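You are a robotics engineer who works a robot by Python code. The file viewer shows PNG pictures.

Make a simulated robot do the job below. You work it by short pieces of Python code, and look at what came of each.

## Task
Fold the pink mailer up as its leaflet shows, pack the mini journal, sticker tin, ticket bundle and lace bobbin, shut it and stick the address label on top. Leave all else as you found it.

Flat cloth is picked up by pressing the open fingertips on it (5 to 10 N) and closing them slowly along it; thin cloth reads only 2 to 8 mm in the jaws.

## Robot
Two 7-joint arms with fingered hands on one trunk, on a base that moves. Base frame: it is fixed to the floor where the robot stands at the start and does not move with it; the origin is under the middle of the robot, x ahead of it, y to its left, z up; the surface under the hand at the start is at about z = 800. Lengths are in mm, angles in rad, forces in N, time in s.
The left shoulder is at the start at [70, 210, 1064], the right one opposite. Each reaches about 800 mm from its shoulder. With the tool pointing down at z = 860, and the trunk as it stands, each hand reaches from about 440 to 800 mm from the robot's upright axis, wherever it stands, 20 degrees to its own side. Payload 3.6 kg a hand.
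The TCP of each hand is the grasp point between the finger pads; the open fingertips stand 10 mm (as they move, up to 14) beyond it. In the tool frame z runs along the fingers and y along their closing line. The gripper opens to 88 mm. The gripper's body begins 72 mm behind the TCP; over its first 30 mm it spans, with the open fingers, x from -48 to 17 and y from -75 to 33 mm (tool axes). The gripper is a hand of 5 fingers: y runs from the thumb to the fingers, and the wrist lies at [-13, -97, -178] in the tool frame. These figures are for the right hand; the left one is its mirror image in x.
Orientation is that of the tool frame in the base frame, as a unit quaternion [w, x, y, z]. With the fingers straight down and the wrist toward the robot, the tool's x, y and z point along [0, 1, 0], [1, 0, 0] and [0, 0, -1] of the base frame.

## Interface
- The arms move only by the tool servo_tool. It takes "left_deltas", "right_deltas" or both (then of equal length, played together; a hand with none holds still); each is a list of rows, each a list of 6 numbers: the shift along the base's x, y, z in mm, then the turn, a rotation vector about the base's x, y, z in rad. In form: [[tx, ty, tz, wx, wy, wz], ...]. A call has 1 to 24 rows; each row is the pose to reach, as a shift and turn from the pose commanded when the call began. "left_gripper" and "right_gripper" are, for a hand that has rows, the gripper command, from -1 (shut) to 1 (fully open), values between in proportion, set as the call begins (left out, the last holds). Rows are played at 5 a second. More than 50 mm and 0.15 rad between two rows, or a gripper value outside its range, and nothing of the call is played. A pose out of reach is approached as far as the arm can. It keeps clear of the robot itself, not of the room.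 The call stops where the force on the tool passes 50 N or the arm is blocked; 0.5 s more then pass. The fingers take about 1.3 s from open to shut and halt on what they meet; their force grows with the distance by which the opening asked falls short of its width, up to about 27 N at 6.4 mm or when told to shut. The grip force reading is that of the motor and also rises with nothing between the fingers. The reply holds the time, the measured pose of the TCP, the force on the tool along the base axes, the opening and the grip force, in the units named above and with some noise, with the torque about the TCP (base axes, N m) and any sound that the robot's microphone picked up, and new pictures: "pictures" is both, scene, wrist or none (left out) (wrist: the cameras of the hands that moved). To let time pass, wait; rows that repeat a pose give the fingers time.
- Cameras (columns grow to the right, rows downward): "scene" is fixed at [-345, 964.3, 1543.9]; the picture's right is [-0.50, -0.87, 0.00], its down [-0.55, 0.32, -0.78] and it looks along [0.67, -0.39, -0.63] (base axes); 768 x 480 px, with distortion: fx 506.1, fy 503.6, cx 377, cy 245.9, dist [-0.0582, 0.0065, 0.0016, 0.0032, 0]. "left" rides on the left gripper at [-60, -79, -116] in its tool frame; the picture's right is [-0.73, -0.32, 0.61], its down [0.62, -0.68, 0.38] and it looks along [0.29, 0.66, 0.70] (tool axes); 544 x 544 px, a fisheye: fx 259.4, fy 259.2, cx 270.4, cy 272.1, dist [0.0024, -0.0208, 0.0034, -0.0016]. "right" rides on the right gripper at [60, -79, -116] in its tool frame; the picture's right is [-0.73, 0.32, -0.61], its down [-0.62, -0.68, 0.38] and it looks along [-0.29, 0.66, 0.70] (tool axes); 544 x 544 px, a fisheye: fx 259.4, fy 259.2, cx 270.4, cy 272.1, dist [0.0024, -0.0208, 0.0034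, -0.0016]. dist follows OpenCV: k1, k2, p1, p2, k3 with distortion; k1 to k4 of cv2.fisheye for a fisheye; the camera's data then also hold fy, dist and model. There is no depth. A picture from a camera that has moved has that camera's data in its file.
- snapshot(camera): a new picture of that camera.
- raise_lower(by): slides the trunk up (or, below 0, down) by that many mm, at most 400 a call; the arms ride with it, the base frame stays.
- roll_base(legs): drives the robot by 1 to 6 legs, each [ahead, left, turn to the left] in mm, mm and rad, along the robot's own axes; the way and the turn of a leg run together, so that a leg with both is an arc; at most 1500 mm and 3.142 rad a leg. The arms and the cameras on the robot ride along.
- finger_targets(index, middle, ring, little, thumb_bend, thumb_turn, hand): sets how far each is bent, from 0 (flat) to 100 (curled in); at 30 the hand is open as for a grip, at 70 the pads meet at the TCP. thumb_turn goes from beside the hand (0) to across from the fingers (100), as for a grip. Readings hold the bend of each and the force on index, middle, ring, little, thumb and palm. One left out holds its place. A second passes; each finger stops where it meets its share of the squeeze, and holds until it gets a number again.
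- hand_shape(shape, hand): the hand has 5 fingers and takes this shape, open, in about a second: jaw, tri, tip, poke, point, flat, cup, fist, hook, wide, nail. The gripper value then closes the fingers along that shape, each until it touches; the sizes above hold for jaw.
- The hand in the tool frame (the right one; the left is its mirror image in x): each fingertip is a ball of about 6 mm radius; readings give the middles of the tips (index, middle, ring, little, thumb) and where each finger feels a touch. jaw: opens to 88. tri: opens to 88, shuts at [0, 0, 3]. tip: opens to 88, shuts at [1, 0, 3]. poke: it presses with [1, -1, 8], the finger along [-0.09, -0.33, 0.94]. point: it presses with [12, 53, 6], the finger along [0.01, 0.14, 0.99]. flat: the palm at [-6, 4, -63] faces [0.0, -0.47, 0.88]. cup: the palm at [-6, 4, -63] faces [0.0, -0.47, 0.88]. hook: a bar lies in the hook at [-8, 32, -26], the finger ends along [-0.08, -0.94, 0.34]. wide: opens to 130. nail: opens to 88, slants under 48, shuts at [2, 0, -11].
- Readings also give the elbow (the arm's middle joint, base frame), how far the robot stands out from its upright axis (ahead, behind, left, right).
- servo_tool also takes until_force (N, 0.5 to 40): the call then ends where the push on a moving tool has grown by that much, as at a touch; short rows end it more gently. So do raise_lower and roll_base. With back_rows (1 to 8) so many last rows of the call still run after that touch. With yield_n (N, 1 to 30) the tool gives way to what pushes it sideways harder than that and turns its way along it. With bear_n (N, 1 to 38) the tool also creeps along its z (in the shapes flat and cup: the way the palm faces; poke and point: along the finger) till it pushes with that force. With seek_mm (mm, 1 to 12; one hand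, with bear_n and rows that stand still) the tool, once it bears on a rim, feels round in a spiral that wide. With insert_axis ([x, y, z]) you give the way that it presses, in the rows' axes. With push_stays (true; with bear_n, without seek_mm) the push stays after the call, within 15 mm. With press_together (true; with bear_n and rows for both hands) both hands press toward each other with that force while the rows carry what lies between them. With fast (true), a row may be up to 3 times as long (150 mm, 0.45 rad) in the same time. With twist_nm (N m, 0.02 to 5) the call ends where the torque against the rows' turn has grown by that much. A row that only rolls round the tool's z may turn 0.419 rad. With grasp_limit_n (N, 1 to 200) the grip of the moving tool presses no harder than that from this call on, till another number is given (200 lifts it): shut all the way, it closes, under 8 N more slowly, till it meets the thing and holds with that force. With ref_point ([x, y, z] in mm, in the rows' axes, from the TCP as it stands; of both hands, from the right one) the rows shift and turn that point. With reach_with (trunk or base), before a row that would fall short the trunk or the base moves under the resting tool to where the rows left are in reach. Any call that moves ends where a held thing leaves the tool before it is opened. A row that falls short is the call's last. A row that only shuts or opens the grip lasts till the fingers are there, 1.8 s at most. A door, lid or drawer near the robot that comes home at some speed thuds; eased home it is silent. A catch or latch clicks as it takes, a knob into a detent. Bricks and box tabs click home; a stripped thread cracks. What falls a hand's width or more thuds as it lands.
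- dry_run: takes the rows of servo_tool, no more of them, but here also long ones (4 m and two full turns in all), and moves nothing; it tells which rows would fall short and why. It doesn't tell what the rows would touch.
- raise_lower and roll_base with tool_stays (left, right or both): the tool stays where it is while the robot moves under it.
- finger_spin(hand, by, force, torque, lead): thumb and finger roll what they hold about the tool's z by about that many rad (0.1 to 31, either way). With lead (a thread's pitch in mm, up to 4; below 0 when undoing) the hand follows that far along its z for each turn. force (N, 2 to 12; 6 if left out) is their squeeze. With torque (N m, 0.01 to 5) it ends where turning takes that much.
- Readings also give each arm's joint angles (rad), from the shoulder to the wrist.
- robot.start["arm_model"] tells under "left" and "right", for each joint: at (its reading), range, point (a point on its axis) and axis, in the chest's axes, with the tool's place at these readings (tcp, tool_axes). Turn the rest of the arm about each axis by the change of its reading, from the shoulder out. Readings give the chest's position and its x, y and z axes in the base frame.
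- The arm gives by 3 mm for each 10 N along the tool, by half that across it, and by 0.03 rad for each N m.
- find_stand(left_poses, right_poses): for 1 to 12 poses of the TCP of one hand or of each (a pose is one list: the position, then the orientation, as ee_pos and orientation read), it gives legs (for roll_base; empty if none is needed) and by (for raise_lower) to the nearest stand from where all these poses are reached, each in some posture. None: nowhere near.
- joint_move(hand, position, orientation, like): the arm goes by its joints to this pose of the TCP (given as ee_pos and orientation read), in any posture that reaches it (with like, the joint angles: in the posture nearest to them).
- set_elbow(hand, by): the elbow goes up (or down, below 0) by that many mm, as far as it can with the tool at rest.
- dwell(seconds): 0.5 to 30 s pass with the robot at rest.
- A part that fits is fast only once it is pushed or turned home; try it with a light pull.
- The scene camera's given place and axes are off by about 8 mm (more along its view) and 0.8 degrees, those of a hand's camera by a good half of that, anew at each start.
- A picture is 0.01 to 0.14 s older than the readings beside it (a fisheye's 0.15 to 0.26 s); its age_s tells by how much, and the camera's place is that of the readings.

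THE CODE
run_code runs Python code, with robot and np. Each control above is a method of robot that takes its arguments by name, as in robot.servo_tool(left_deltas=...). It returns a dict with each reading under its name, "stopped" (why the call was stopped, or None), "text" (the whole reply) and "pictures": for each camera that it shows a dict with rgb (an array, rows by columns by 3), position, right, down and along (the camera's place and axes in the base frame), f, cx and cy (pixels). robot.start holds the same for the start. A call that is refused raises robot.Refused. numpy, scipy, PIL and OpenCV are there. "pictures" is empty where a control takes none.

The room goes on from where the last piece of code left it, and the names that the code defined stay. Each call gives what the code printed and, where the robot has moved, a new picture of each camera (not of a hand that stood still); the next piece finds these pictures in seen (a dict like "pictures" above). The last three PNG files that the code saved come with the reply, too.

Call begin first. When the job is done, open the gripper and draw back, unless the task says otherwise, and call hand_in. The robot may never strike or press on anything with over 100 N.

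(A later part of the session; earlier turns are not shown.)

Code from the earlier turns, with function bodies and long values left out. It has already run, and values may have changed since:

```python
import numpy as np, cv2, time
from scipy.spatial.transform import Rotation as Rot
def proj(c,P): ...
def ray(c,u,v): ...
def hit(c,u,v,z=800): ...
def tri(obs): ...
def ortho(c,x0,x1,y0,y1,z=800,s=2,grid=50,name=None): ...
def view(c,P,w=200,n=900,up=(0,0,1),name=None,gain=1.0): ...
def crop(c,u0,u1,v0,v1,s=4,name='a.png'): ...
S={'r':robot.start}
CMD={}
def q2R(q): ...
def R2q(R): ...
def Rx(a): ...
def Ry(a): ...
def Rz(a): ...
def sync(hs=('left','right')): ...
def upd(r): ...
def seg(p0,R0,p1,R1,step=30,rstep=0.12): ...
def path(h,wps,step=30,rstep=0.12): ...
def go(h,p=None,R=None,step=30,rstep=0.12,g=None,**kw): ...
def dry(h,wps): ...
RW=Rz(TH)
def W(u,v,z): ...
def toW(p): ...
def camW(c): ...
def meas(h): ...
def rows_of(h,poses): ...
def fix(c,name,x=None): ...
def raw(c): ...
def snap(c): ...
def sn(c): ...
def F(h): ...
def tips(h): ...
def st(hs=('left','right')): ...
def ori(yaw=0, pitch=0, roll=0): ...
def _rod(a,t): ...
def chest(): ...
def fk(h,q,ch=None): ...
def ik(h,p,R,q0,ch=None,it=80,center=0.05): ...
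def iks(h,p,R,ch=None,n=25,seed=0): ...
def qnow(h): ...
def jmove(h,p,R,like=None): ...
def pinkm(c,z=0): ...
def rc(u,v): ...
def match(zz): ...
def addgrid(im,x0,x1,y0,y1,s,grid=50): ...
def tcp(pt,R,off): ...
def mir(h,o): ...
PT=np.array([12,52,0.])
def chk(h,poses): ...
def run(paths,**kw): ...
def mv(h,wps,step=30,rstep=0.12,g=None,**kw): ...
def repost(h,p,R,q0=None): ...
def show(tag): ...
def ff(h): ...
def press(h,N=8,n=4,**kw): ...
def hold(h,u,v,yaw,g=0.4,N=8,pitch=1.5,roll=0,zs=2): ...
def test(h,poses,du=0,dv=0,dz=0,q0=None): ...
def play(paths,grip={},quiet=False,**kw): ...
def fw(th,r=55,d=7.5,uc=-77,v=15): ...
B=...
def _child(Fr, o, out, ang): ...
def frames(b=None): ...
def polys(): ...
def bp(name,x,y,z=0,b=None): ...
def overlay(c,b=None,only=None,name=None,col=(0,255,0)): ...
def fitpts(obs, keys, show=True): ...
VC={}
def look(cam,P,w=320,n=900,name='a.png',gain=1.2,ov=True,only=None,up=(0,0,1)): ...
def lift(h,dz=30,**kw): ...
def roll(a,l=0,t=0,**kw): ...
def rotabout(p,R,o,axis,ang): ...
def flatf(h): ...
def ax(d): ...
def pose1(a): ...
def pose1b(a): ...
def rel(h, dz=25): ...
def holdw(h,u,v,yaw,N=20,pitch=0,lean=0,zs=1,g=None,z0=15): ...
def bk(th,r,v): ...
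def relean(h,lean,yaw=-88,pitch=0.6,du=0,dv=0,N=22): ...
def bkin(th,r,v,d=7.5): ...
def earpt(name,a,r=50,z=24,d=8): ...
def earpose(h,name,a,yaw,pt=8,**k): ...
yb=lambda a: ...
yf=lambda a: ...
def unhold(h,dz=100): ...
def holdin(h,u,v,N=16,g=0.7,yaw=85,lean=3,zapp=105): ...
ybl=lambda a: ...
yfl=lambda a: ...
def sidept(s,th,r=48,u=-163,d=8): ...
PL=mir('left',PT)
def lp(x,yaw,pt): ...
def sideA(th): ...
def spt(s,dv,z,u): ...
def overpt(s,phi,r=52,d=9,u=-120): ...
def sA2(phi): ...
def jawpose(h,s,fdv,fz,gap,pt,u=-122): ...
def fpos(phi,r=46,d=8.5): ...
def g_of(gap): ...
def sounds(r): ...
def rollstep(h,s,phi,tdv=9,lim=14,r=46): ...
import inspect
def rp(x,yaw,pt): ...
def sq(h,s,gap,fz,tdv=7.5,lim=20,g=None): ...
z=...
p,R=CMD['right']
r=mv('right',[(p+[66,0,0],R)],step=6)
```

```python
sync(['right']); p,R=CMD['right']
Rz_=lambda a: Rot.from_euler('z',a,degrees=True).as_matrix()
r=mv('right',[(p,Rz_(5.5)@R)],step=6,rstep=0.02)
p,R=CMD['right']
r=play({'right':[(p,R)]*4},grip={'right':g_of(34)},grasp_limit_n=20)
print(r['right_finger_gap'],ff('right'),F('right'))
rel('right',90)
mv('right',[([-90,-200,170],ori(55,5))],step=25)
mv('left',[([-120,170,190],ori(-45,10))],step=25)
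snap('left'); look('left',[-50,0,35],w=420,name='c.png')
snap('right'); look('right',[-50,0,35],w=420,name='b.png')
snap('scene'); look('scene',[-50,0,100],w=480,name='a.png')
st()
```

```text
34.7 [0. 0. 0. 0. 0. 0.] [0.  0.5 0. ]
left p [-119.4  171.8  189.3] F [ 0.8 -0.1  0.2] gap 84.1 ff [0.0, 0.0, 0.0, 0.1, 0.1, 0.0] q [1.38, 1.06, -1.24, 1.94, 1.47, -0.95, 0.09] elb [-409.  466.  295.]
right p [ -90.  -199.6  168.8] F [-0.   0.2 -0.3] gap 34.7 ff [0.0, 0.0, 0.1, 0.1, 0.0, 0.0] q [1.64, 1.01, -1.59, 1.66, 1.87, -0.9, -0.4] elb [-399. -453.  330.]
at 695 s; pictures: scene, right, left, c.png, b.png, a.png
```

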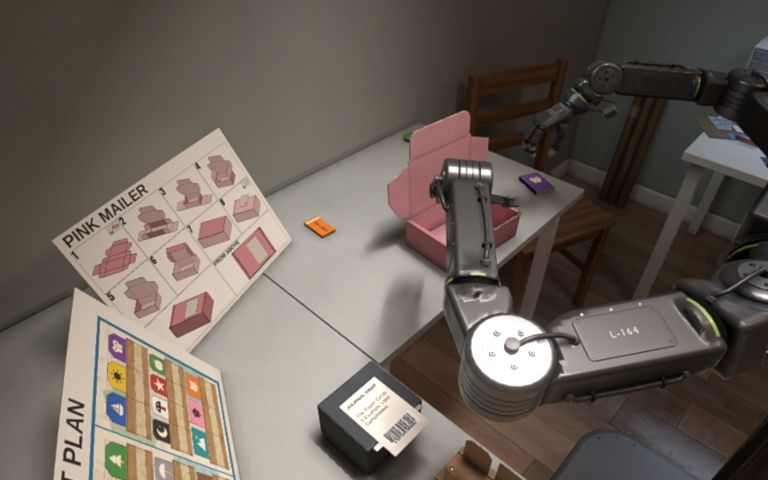

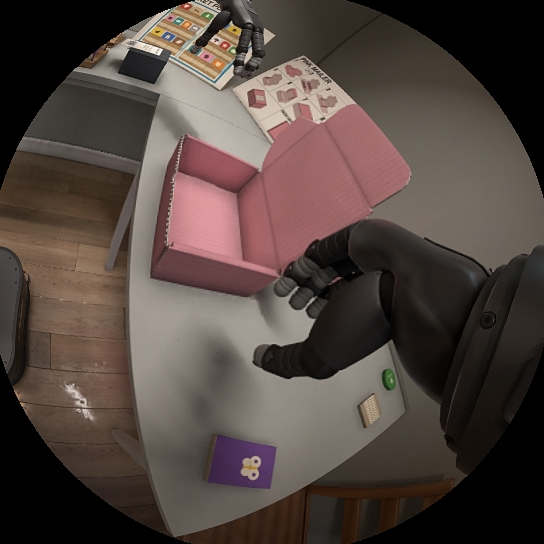

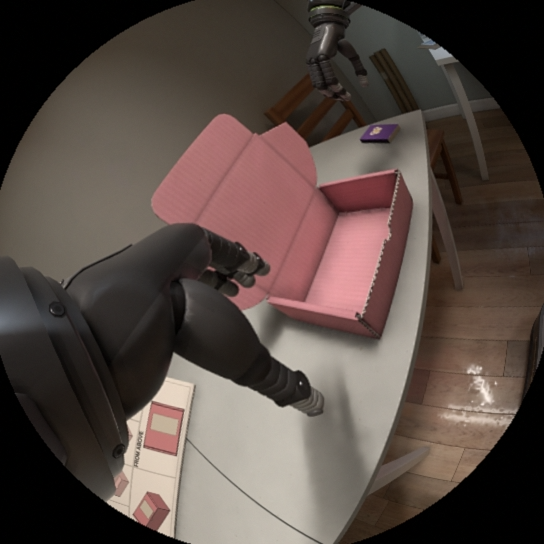

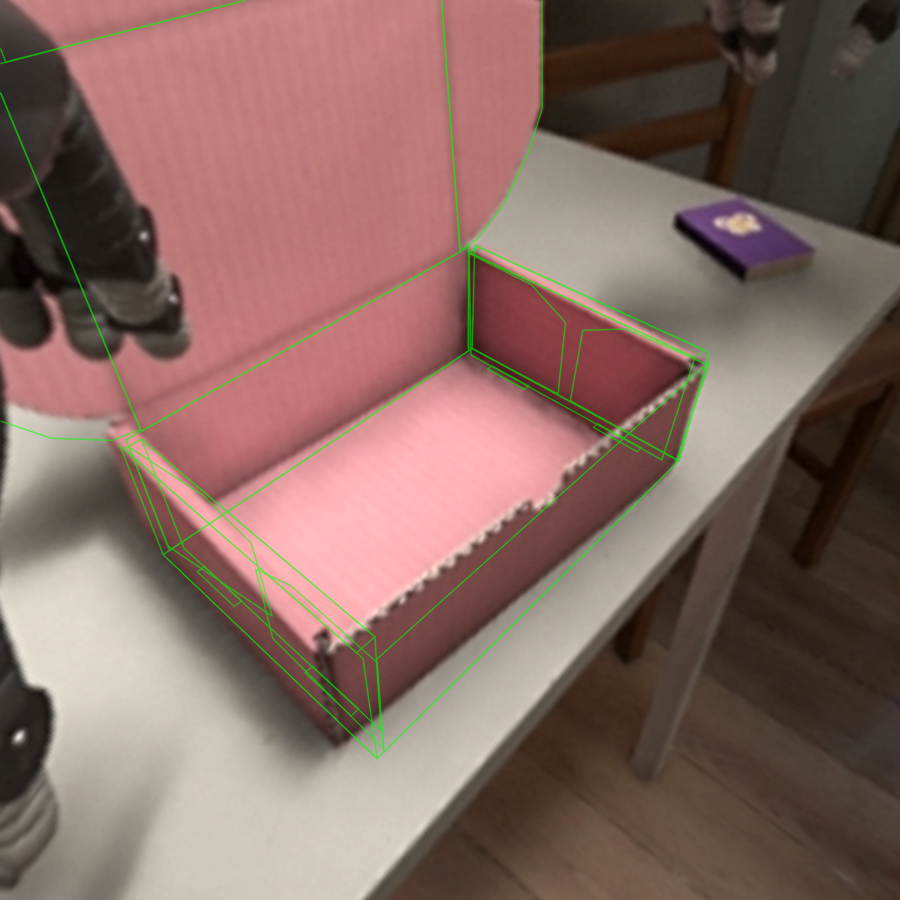

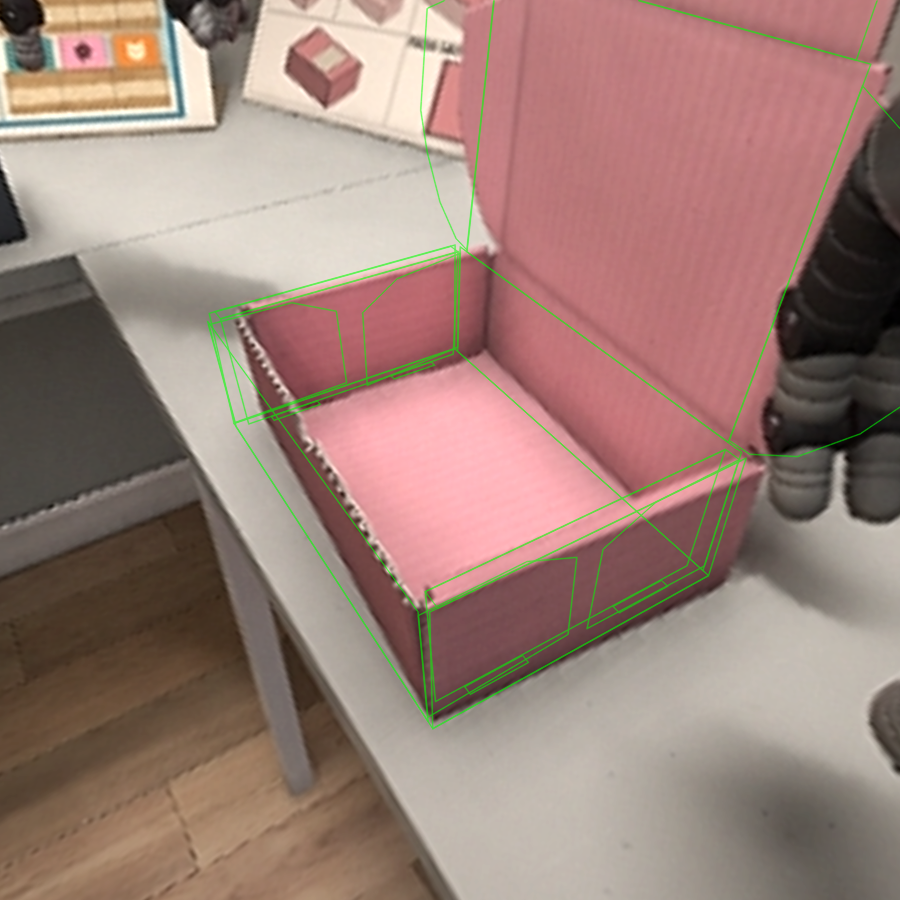

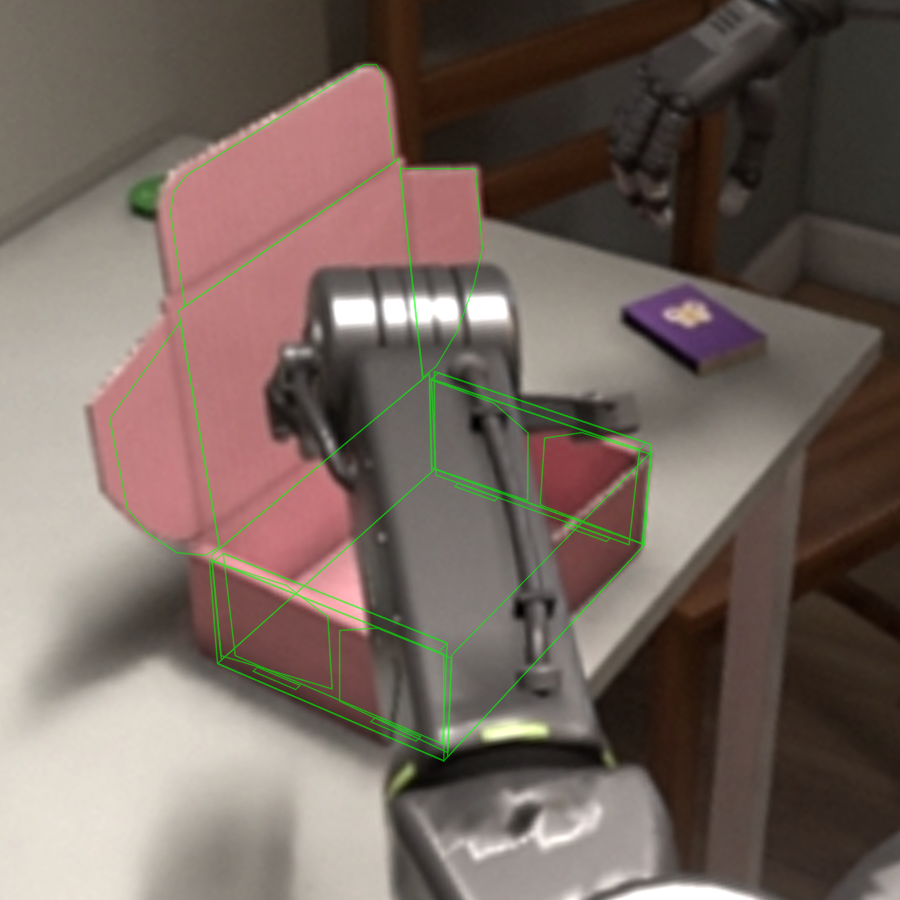

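```python
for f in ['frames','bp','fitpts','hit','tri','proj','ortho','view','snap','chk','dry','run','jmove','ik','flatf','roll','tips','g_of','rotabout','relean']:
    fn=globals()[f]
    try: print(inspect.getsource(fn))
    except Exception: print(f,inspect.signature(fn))
fr=frames(); print(list(fr))
for k in ['base','front','back','lid','tuck','wl','wr']:
    if k in fr: print(k,fr[k][0].round(1),fr[k][1].round(2).T.tolist())
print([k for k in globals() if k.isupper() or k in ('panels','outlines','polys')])
```

```text
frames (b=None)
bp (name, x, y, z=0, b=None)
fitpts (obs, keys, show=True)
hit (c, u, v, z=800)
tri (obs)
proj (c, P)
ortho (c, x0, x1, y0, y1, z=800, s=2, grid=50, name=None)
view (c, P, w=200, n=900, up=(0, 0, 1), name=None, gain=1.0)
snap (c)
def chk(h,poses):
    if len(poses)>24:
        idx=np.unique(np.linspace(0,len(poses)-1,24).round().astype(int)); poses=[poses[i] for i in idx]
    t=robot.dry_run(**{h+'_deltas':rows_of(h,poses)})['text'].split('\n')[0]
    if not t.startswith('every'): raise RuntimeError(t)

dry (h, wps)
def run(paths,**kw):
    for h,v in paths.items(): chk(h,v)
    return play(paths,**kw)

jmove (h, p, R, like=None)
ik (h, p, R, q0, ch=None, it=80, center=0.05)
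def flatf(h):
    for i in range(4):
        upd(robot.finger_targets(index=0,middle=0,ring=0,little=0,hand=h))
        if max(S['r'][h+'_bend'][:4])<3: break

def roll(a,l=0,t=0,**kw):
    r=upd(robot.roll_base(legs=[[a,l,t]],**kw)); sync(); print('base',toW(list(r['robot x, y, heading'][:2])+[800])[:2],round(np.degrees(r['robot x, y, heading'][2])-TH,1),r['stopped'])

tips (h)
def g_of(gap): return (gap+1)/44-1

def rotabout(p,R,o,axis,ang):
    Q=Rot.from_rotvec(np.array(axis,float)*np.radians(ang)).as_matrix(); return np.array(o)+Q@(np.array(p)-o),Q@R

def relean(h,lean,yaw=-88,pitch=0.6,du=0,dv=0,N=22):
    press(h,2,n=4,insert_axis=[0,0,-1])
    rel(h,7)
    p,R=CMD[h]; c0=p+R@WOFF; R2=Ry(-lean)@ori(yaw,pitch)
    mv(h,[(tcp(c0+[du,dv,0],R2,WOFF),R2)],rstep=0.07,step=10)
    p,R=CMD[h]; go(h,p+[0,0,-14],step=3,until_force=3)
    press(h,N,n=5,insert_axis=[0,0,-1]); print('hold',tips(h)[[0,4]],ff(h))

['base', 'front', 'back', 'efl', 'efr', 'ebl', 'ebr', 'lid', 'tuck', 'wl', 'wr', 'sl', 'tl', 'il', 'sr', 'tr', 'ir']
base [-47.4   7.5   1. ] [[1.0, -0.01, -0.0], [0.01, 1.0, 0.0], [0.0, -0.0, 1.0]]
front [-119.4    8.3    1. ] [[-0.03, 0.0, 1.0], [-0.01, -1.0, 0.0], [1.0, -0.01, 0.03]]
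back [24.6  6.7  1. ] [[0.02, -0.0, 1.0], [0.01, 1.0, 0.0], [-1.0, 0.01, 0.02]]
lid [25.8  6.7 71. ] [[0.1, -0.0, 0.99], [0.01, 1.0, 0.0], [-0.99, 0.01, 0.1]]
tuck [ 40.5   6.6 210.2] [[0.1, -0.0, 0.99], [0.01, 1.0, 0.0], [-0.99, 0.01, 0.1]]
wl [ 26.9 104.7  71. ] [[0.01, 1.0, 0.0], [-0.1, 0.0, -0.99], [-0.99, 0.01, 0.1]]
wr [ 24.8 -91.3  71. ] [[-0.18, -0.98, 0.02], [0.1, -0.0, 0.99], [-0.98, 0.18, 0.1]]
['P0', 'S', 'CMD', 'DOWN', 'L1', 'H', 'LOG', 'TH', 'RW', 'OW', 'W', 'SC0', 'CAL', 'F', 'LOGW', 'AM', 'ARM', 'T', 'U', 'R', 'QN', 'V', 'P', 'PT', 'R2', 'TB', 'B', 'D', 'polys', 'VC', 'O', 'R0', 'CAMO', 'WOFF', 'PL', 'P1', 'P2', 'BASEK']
at 695 s; pictures: none, as the robot has not moved
```

```python
print(type(polys), polys if not callable(polys) else '')
obs=[(VC['c'],338,745,'base',-72,108.5),(VC['c'],676,462,'base',-72,-108.5),(VC['c'],330,652,'front',68,-105),(VC['c'],706,366,'front',68,105),
(VC['b'],430,722,'base',-72,-108.5),(VC['b'],727,578,'base',72,-108.5),(VC['b'],238,318,'front',68,-105),(VC['b'],418,607,'front',68,105),(VC['b'],886,66,'lid',140,-98),
(VC['a'],165,299,'lid',140,98),(VC['a'],404,158,'lid',140,-98),(VC['a'],198,648,'base',72,108.5)]
try:
    fitpts(obs,['u','v','yaw','lid'])
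except Exception as e:
    print('err',e)
print(B)
look('left',[-50,0,35],w=420,name='c.png');look('right',[-50,0,100],w=520,name='b.png');look('scene',[-50,0,100],w=480,name='a.png')
```

```text
<class 'function'> 
{'u': -39.3, 'v': 6.9, 'yaw': -4.2, 'lid': -4.2} res [2.6 2.1 4.4 2.4 1.5 4.2 4.8 2.4 0.6 0.9 2.3 1.8]
{'u': -39.347626634754015, 'v': 6.872017363665629, 'yaw': -4.204385243564267, 'z': 1.0, 'front': 88, 'back': 89, 'lid': -4.197633089735164, 'tuck': 0, 'wl': 0, 'wr': 10, 'efl': 91, 'efr': 91, 'ebl': 97, 'ebr': 90, 'sl': 90, 'sr': 90, 'tl': 90, 'tr': 90, 'il': 90, 'ir': 90}
at 695 s; pictures: c.png, b.png, a.png
```

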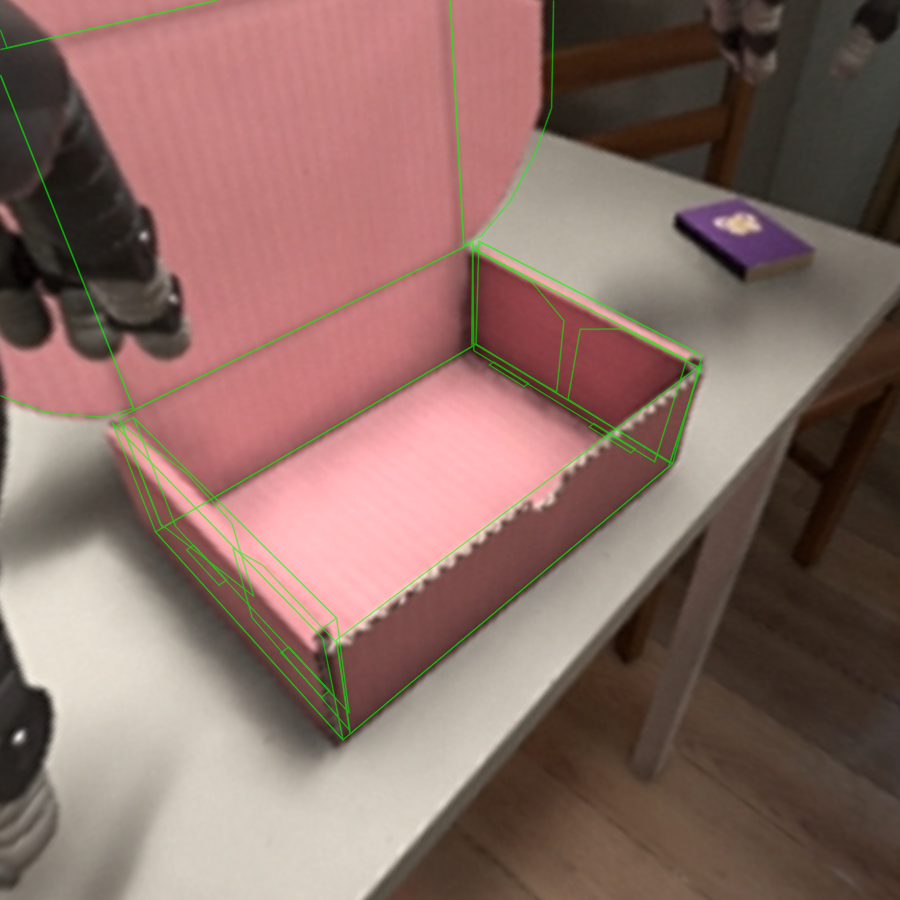

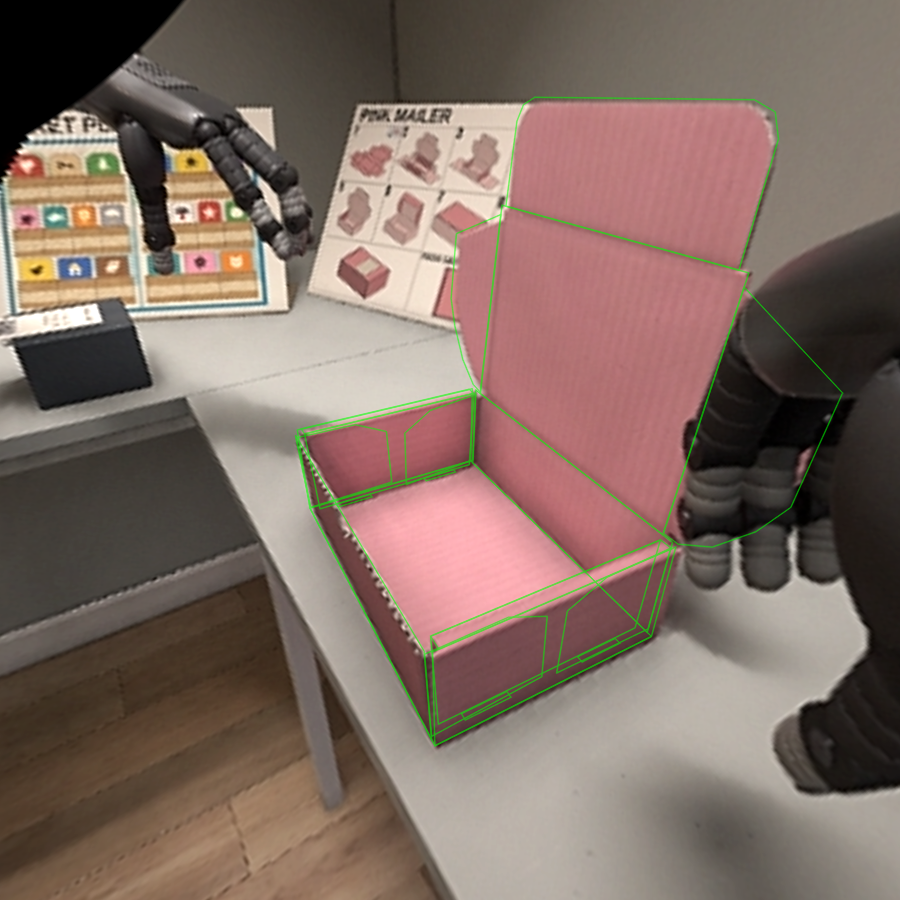

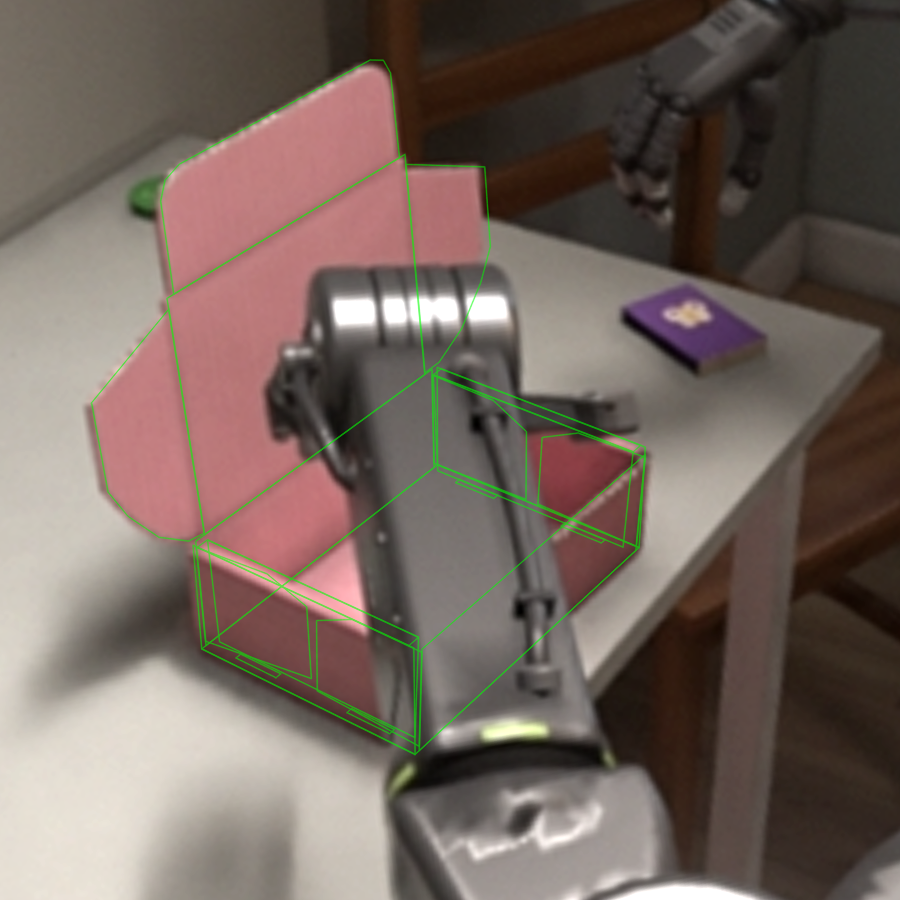

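```python
B['v']=8.0; B['u']=-39.0
def wingpt(s,th,x=47,y=92,d=7.5):
    b=dict(B); b['w'+s]=th
    O,Rw=frames(b)['w'+s]
    return O+Rw@np.array([x,y if s=='r' else -y,-d])
def wingpose(h,th,x=47,y=92,d=7.5,yaw=None,pitch=None):
    s=h[0]; sg=1 if s=='r' else -1
    if yaw is None: yaw=np.interp(th,[0,40,90,130],[100,92,70,50])
    if pitch is None: pitch=25
    R=ori(B['yaw']+sg*yaw,pitch)
    return (tcp(wingpt(s,th,x,y,d),R,PT if s=='r' else PL),R)
def tuckpose(h,x=14,y=0,pitch=0,yaw=0):
    O,Rt=frames()['tuck']; return (O+Rt@np.array([x,y,0]),ori(B['yaw']+yaw,pitch))
print(S['r'].keys())
for du,dz in [(90,60),(140,60),(170,100)]:
    test('right',[wingpose('right',t) for t in [0,40,90,130]],du=du,dz=dz)
    test('left',[tuckpose('left',14,25),tuckpose('left',85,25)],du=du,dz=dz)
print(S['r']['text'])
```

```text
dict_keys(['stopped', 'text', 'time_s', 'left_ee_pos', 'left_orientation', 'left_force', 'left_torque', 'left_finger_gap', 'left_finger_force', 'left_shape', 'left_bend', 'left_finger forces', 'left_fingertips', 'left_joint angles', 'left_elbow', 'right_ee_pos', 'right_orientation', 'right_force', 'right_torque', 'right_finger_gap', 'right_finger_force', 'right_shape', 'right_bend', 'right_finger forces', 'right_fingertips', 'right_joint angles', 'right_elbow', "left joints allow a turn about the tool's z of", 'trunk travel left (down, up)', 'robot x, y, heading', 'stands out', 'chest position', 'chest axes', 'pictures'])
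right 90 0 60 
   [1.33 0.44 -1.34 0.41 2.41 -1.41 -1.77] e94 m0.00 elb[-211, -315, 315]
   [1.18 0.74 -1.22 1.04 2.36 -1.27 -1.49] e0 m0.15 elb[-263, -395, 294]
   [0.87 0.95 -0.97 1.68 1.93 -0.75 -0.87] e0 m0.66 elb[-331, -444, 263]
   [0.88 0.97 -1.09 1.97 1.01 -0.54 0.20] e0 m0.54 elb[-335, -448, 265]
left 90 0 60 
   [1.88 0.33 -1.93 1.50 1.26 -1.05 1.24] e0 m0.36 elb[-205, 285, 459]
   [2.02 0.30 -1.94 1.41 1.46 -1.08 1.11] e0 m0.33 elb[-218, 276, 501]
right 140 0 60 
   [1.26 0.71 -1.37 0.94 2.48 -1.40 -1.64] e0 m0.02 elb[-202, -386, 307]
   [1.06 0.90 -1.14 1.36 2.32 -1.16 -1.40] e0 m0.25 elb[-254, -433, 285]
   [0.80 1.09 -0.97 1.90 1.90 -0.65 -0.79] e0 m0.62 elb[-315, -469, 275]
   [0.76 1.06 -1.03 2.16 0.84 -0.56 0.36] e0 m0.35 elb[-315, -465, 264]
left 140 0 60 
   [1.97 0.38 -2.00 1.73 1.23 -1.07 1.43] e0 m0.35 elb[-167, 300, 483]
   [2.12 0.36 -1.99 1.66 1.44 -1.08 1.29] e0 m0.33 elb[-185, 294, 524]
right 170 0 100 
   [1.13 0.78 -1.30 1.09 2.43 -1.31 -1.65] e0 m0.10 elb[-196, -405, 322]
   [0.89 0.94 -1.05 1.46 2.27 -1.11 -1.43] e0 m0.31 elb[-249, -442, 302]
   [0.61 1.11 -0.92 1.96 1.86 -0.57 -0.85] e0 m0.56 elb[-310, -474, 300]
   [0.48 1.05 -0.89 2.21 0.70 -0.54 0.34] e0 m0.31 elb[-317, -463, 273]
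left 170 0 100 
   [1.92 0.39 -2.04 1.86 1.10 -1.08 1.59] e0 m0.33 elb[-134, 305, 508]
   [2.09 0.39 -2.02 1.82 1.32 -1.08 1.46] e0 m0.34 elb[-152, 303, 554]
time_s: 694.5
left_ee_pos: [239.3, 468.8, 989.3]
left_orientation: [0.073, 0.86, 0.504, 0.043]
left_force: [0.8, 0.1, 0.2]
left_torque: [-0.02, -0.02, 0.0]
left_finger_gap: 84.1
left_finger_force: 0.0
left_shape: wide
left_bend: [32.0, 32.0, 32.0, 33.0, 32.0, 97.0]
left_finger forces: [0.0, 0.0, 0.0, 0.1, 0.1, 0.0]
left_fingertips: [[-4.5, 47.1, 2.8], [11.2, 48.1, 3.7], [23.2, 48.4, 0.3], [36.2, 45.9, -14.9], [0.6, -49.0, 1.7]]
left_joint angles: [1.382, 1.059, -1.237, 1.941, 1.473, -0.946, 0.093]
left_elbow: [-119.8, 672.6, 1095.0]
right_ee_pos: [368.8, 119.4, 968.8]
right_orientation: [0.01, 0.166, 0.985, 0.044]
right_force: [-0.1, 0.2, -0.3]
right_torque: [0.02, -0.02, 0.0]
right_finger_gap: 34.7
right_finger_force: 0.1
right_shape: jaw
right_bend: [54.0, 54.0, 54.0, 54.0, 55.0, 100.0]
right_finger forces: [0.0, 0.0, 0.1, 0.1, 0.0, 0.0]
right_fingertips: [[4.9, 23.7, 4.1], [-10.4, 22.8, 4.0], [-23.2, 24.3, 0.1], [-36.2, 25.2, -10.1], [-0.4, -25.5, 2.0]]
right_joint angles: [1.635, 1.012, -1.592, 1.663, 1.868, -0.904, -0.4]
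right_elbow: [140.1, -208.5, 1129.8]
left joints allow a turn about the tool's z of: [1.396, -2.618]
trunk travel left (down, up): [-651.0, 289.0]
robot x, y, heading: [-228.8, 161.1, 0.277]
stands out: [621.0, 267.0, 536.0, 521.0]
chest position: [-226.9, 161.4, 1118.6]
chest axes: [[0.9622, 0.2723, -0.0029], [-0.2723, 0.9622, 0.0], [0.0028, 0.0007, 1.0]]
at 695 s; pictures: none, as the robot has not moved
```

```python
def wingpose(h,th,x=49,y=92,d=7.5,yaw=None,pitch=20):
    s=h[0]; sg=1 if s=='r' else -1
    if yaw is None: yaw=np.interp(th,[0,40,90,130],[78,78,62,48])
    R=ori(B['yaw']+sg*yaw,pitch)
    return (tcp(wingpt(s,th,x,y,d),R,PT if s=='r' else PL),R)
for du,dz in [(120,50)]:
    test('right',[wingpose('right',t) for t in [0,40,90,130]]+[tuckpose('right',14,-20)],du=du,dz=dz)
    test('left',[wingpose('left',t) for t in [0,40,90,130]]+[tuckpose('left',14,20)],du=du,dz=dz)
run({'left':path('left',[([-90,210,220],ori(-45,10))]),'right':path('right',[([-70,-240,200],ori(60,10))])})
upd(robot.raise_lower(by=50)); sync()
roll(120,0,0,tool_stays='both')
for i in range(2):
    upd(robot.hand_shape(shape='jaw',hand='left')); upd(robot.hand_shape(shape='point',hand='right'))
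sync(); st(); print(tips('right'),S['r']['right_fingertips'])
```

```text
right 120 0 50 
   [1.07 0.90 -1.08 1.38 2.11 -1.03 -1.13] e0 m0.38 elb[-272, -434, 279]
   [1.00 0.98 -1.03 1.57 2.07 -0.97 -1.04] e0 m0.44 elb[-295, -450, 277]
   [0.96 1.10 -1.10 1.97 1.60 -0.63 -0.37] e0 m0.55 elb[-324, -471, 286]
   [0.95 1.03 -1.14 2.13 0.91 -0.69 0.41] e0 m0.39 elb[-309, -458, 272]
   [2.02 0.28 -2.05 1.63 1.32 -1.10 1.52] e0 m0.31 elb[-186, -269, 488]
left 120 0 50 
   [1.23 0.75 -1.24 1.05 2.28 -1.21 -1.38] e0 m0.20 elb[-230, 399, 298]
   [1.17 0.86 -1.20 1.29 2.25 -1.14 -1.29] e0 m0.28 elb[-257, 427, 293]
   [0.98 1.02 -1.07 1.76 1.89 -0.77 -0.75] e0 m0.64 elb[-305, 460, 280]
   [1.01 1.02 -1.17 1.98 1.31 -0.61 -0.04] e0 m0.54 elb[-303, 460, 282]
   [1.96 0.35 -1.98 1.63 1.28 -1.07 1.35] e0 m0.35 elb[-184, 290, 471]
base [-536.2   -2.1] -0.2 None
left p [-89.1 210.5 269.5] F [-1.2  0.1  1.2] gap 82.6 ff [0.0, 0.0, 0.0, 0.1, 0.0, 0.0] q [1.41, 1.37, -1.16, 2.24, 1.62, -0.98, 0.11] elb [-377.  510.  364.]
right p [ -70.3 -241.   251.3] F [-0.5  0.5 -0.2] gap 80.5 ff [0.0, 0.1, 0.0, 0.1, 0.0, 0.0] q [1.68, 1.37, -1.54, 2.0, 2.02, -0.94, -0.52] elb [-378. -502.  372.]
[[ -54.6 -189.3  261. ]
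 [ -70.6 -257.4  297.6]
 [ -61.9 -267.1  302. ]
 [ -52.3 -271.3  304.8]
 [ -72.1 -213.8  278. ]] [[12.5, 53.4, -0.4], [-8.1, -6.0, -48.1], [-20.5, -9.2, -53.1], [-30.9, -7.6, -55.6], [15.2, 26.9, -22.4]]
at 704 s; pictures: scene, right, left
```

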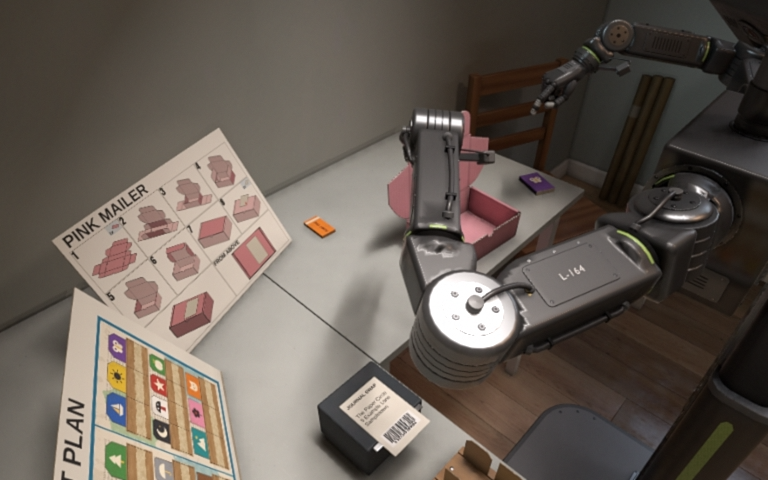

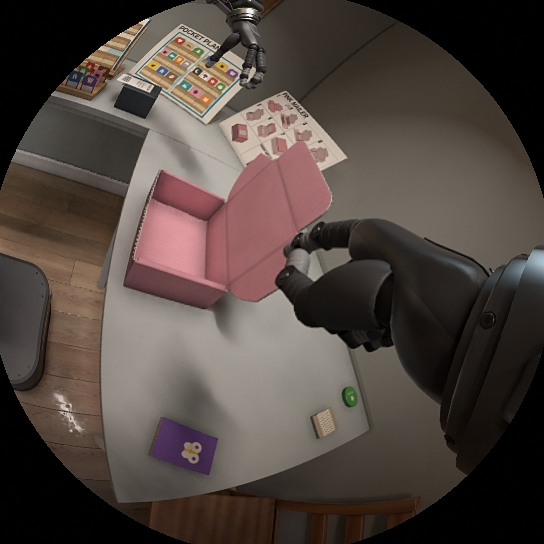

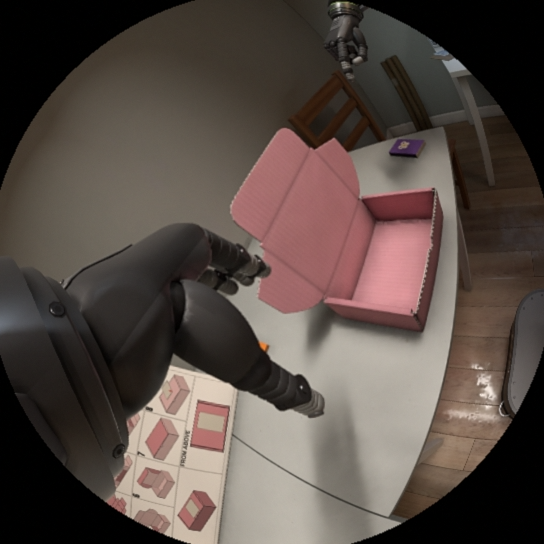

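```python
mv('left',[([-40,150,305],ori(-25,5)),tuckpose('left',88,20)],step=25,g=g_of(44))
snap('left'); look('left',bp('tuck',40,20),w=260,name='c.png')
snap('right'); look('right',bp('tuck',20,0),w=360,name='b.png')
snap('scene'); look('scene',bp('tuck',20,0),w=360,name='a.png')
st()
```

```text
left p [ 54.4  21.9 300.2] F [ 0.7  0.1 -1.1] gap 45.0 ff [0.0, 0.0, 0.0, 0.0, 0.0, 0.1] q [2.0, 0.36, -1.8, 1.55, 1.38, -1.22, 1.18] elb [-192.  294.  482.]
right p [ -71.1 -242.1  251.7] F [-0.2  0.5  0.3] gap 80.5 ff [0.1, 0.1, 0.0, 0.0, 0.0, 0.0] q [1.68, 1.38, -1.54, 2.0, 2.02, -0.94, -0.52] elb [-376. -503.  378.]
at 707 s; pictures: scene, left, c.png, b.png, a.png
```

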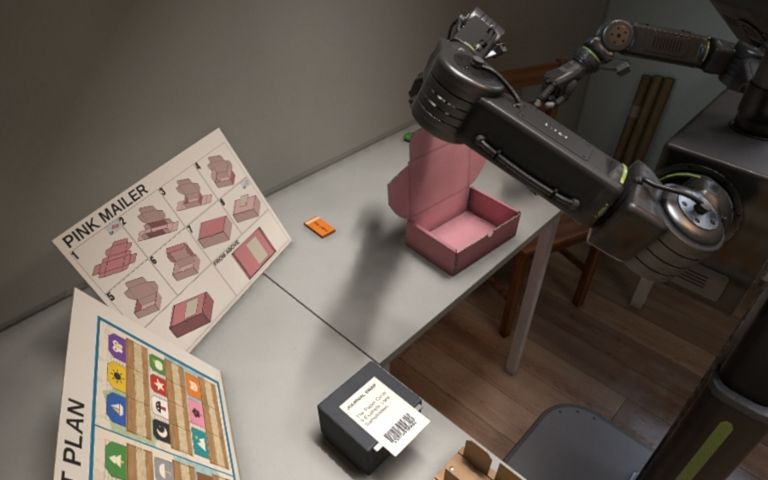

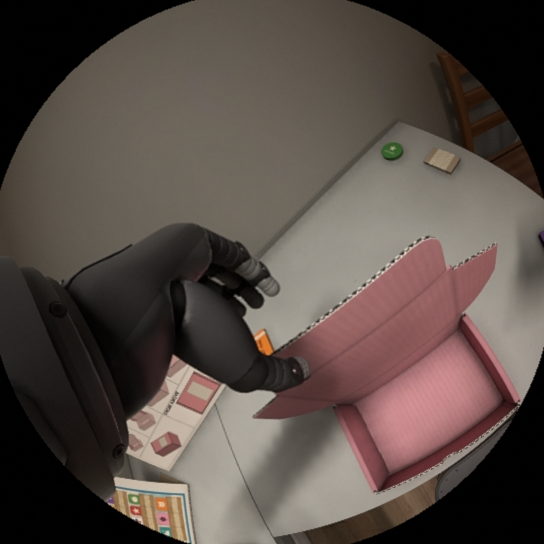

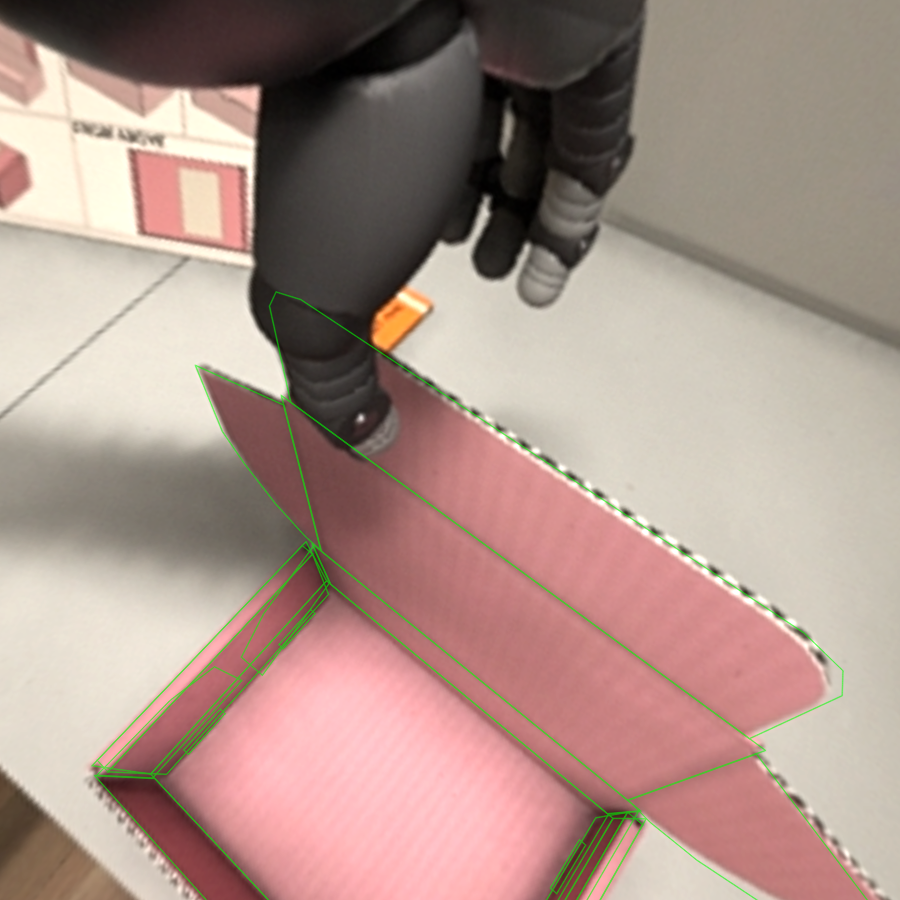

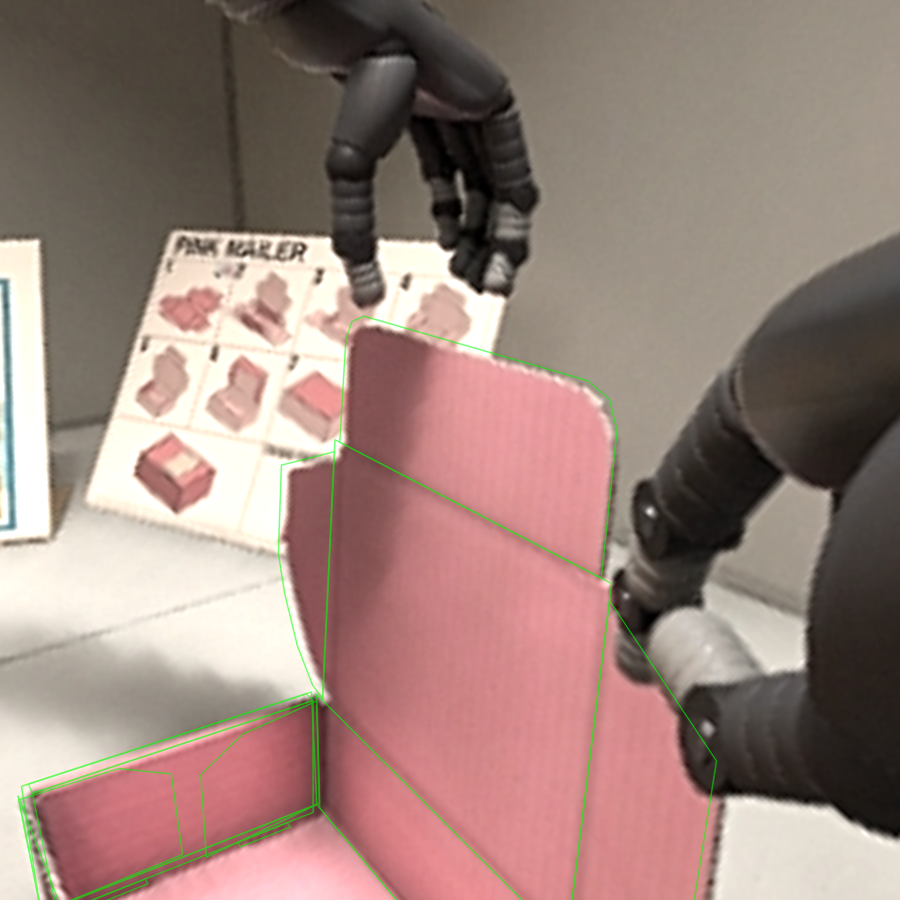

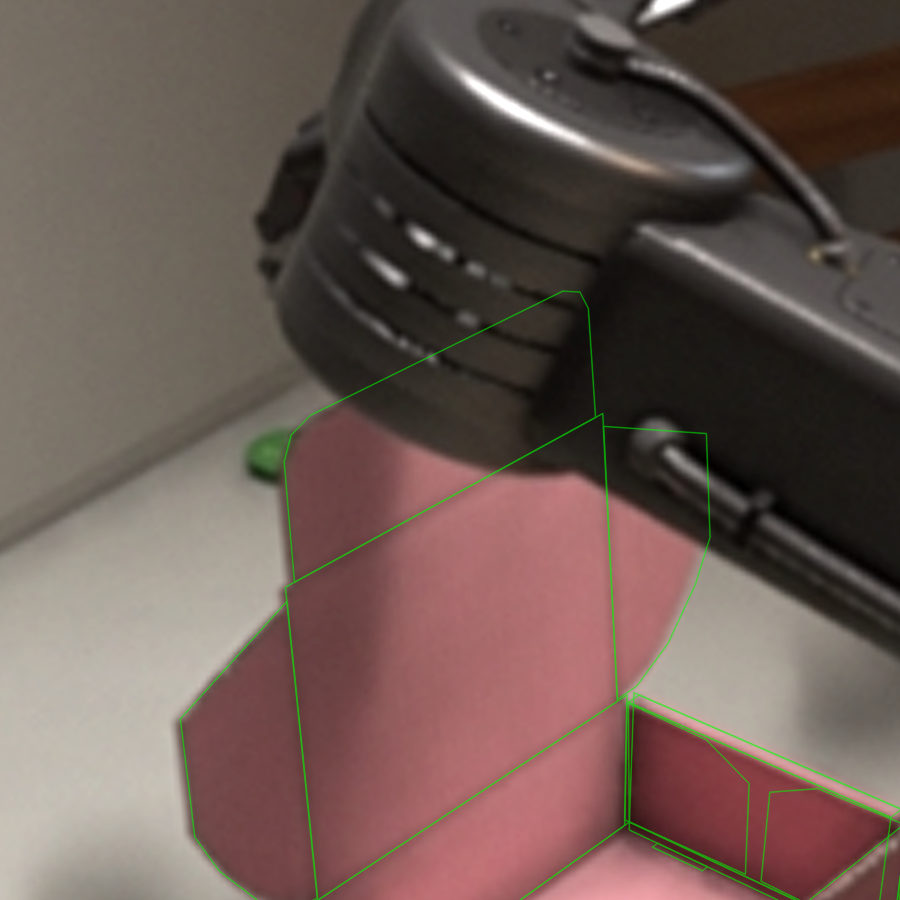

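```python
r=mv('left',[tuckpose('left',15,20)],step=8,until_force=2.5)
print(F('left'),ff('left'))
p,R=CMD['left']
r=play({'left':[(p,R)]*8},grip={'left':-1},grasp_limit_n=22)
print(r['left_finger_gap'],F('left'),ff('left'),tips('left'))
dn=-frames()['tuck'][1][:,0]
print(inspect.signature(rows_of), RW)
```

```text
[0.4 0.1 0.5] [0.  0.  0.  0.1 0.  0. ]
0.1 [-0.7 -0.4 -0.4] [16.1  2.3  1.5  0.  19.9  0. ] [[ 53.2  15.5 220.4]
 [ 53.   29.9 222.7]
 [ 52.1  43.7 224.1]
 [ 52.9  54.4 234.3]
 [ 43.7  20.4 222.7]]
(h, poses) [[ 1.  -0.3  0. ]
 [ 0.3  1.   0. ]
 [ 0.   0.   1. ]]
at 715 s; pictures: scene, left
```

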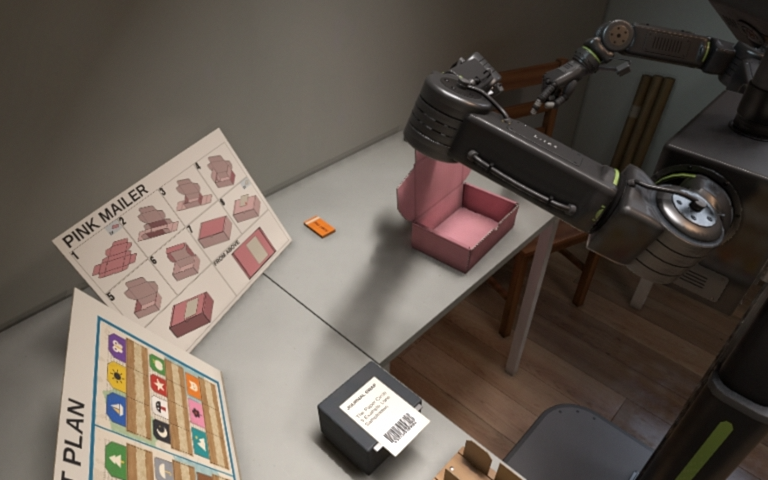

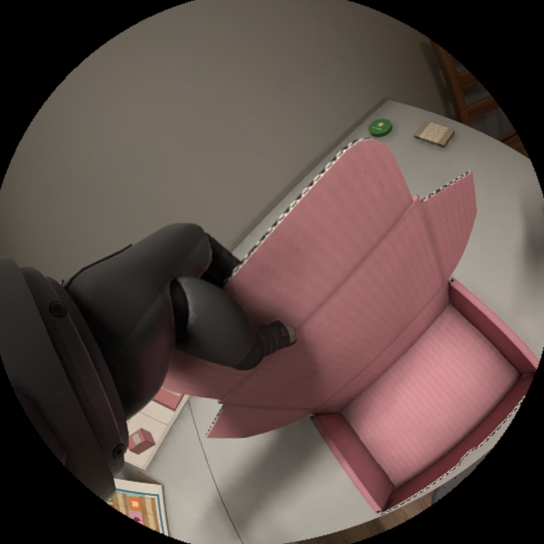

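```python
r=press('left',10,n=6,insert_axis=(RW@np.array([-0.06,0,-1.])).tolist())
print(F('left'),ff('left'))
B['yaw']=5; B['u']=-39; B['v']=0
snap('left'); look('left',[-10,-20,80],w=380,name='c.png')
snap('right'); look('right',[-20,0,100],w=460,name='b.png')
snap('scene'); look('scene',[-30,0,70],w=400,name='a.png')
st()
```

```text
[ 1.  -0.6  9.5] [17.   2.5  2.   0.  21.6  0.1]
left p [ 49.9  19.5 222.2] F [ 1.  -0.6  9.5] gap 0.1 ff [17.0, 2.5, 2.0, 0.0, 21.6, 0.1] q [1.9, 0.37, -1.88, 1.64, 1.22, -1.14, 1.32] elb [-184.  296.  449.]
right p [ -71.6 -242.4  251.7] F [ 1.1 -0.3 -0.1] gap 80.5 ff [0.0, 0.1, 0.1, 0.1, 0.0, 0.1] q [1.68, 1.37, -1.54, 2.0, 2.02, -0.94, -0.52] elb [-378. -502.  374.]
at 717 s; pictures: scene, c.png, b.png, a.png
```

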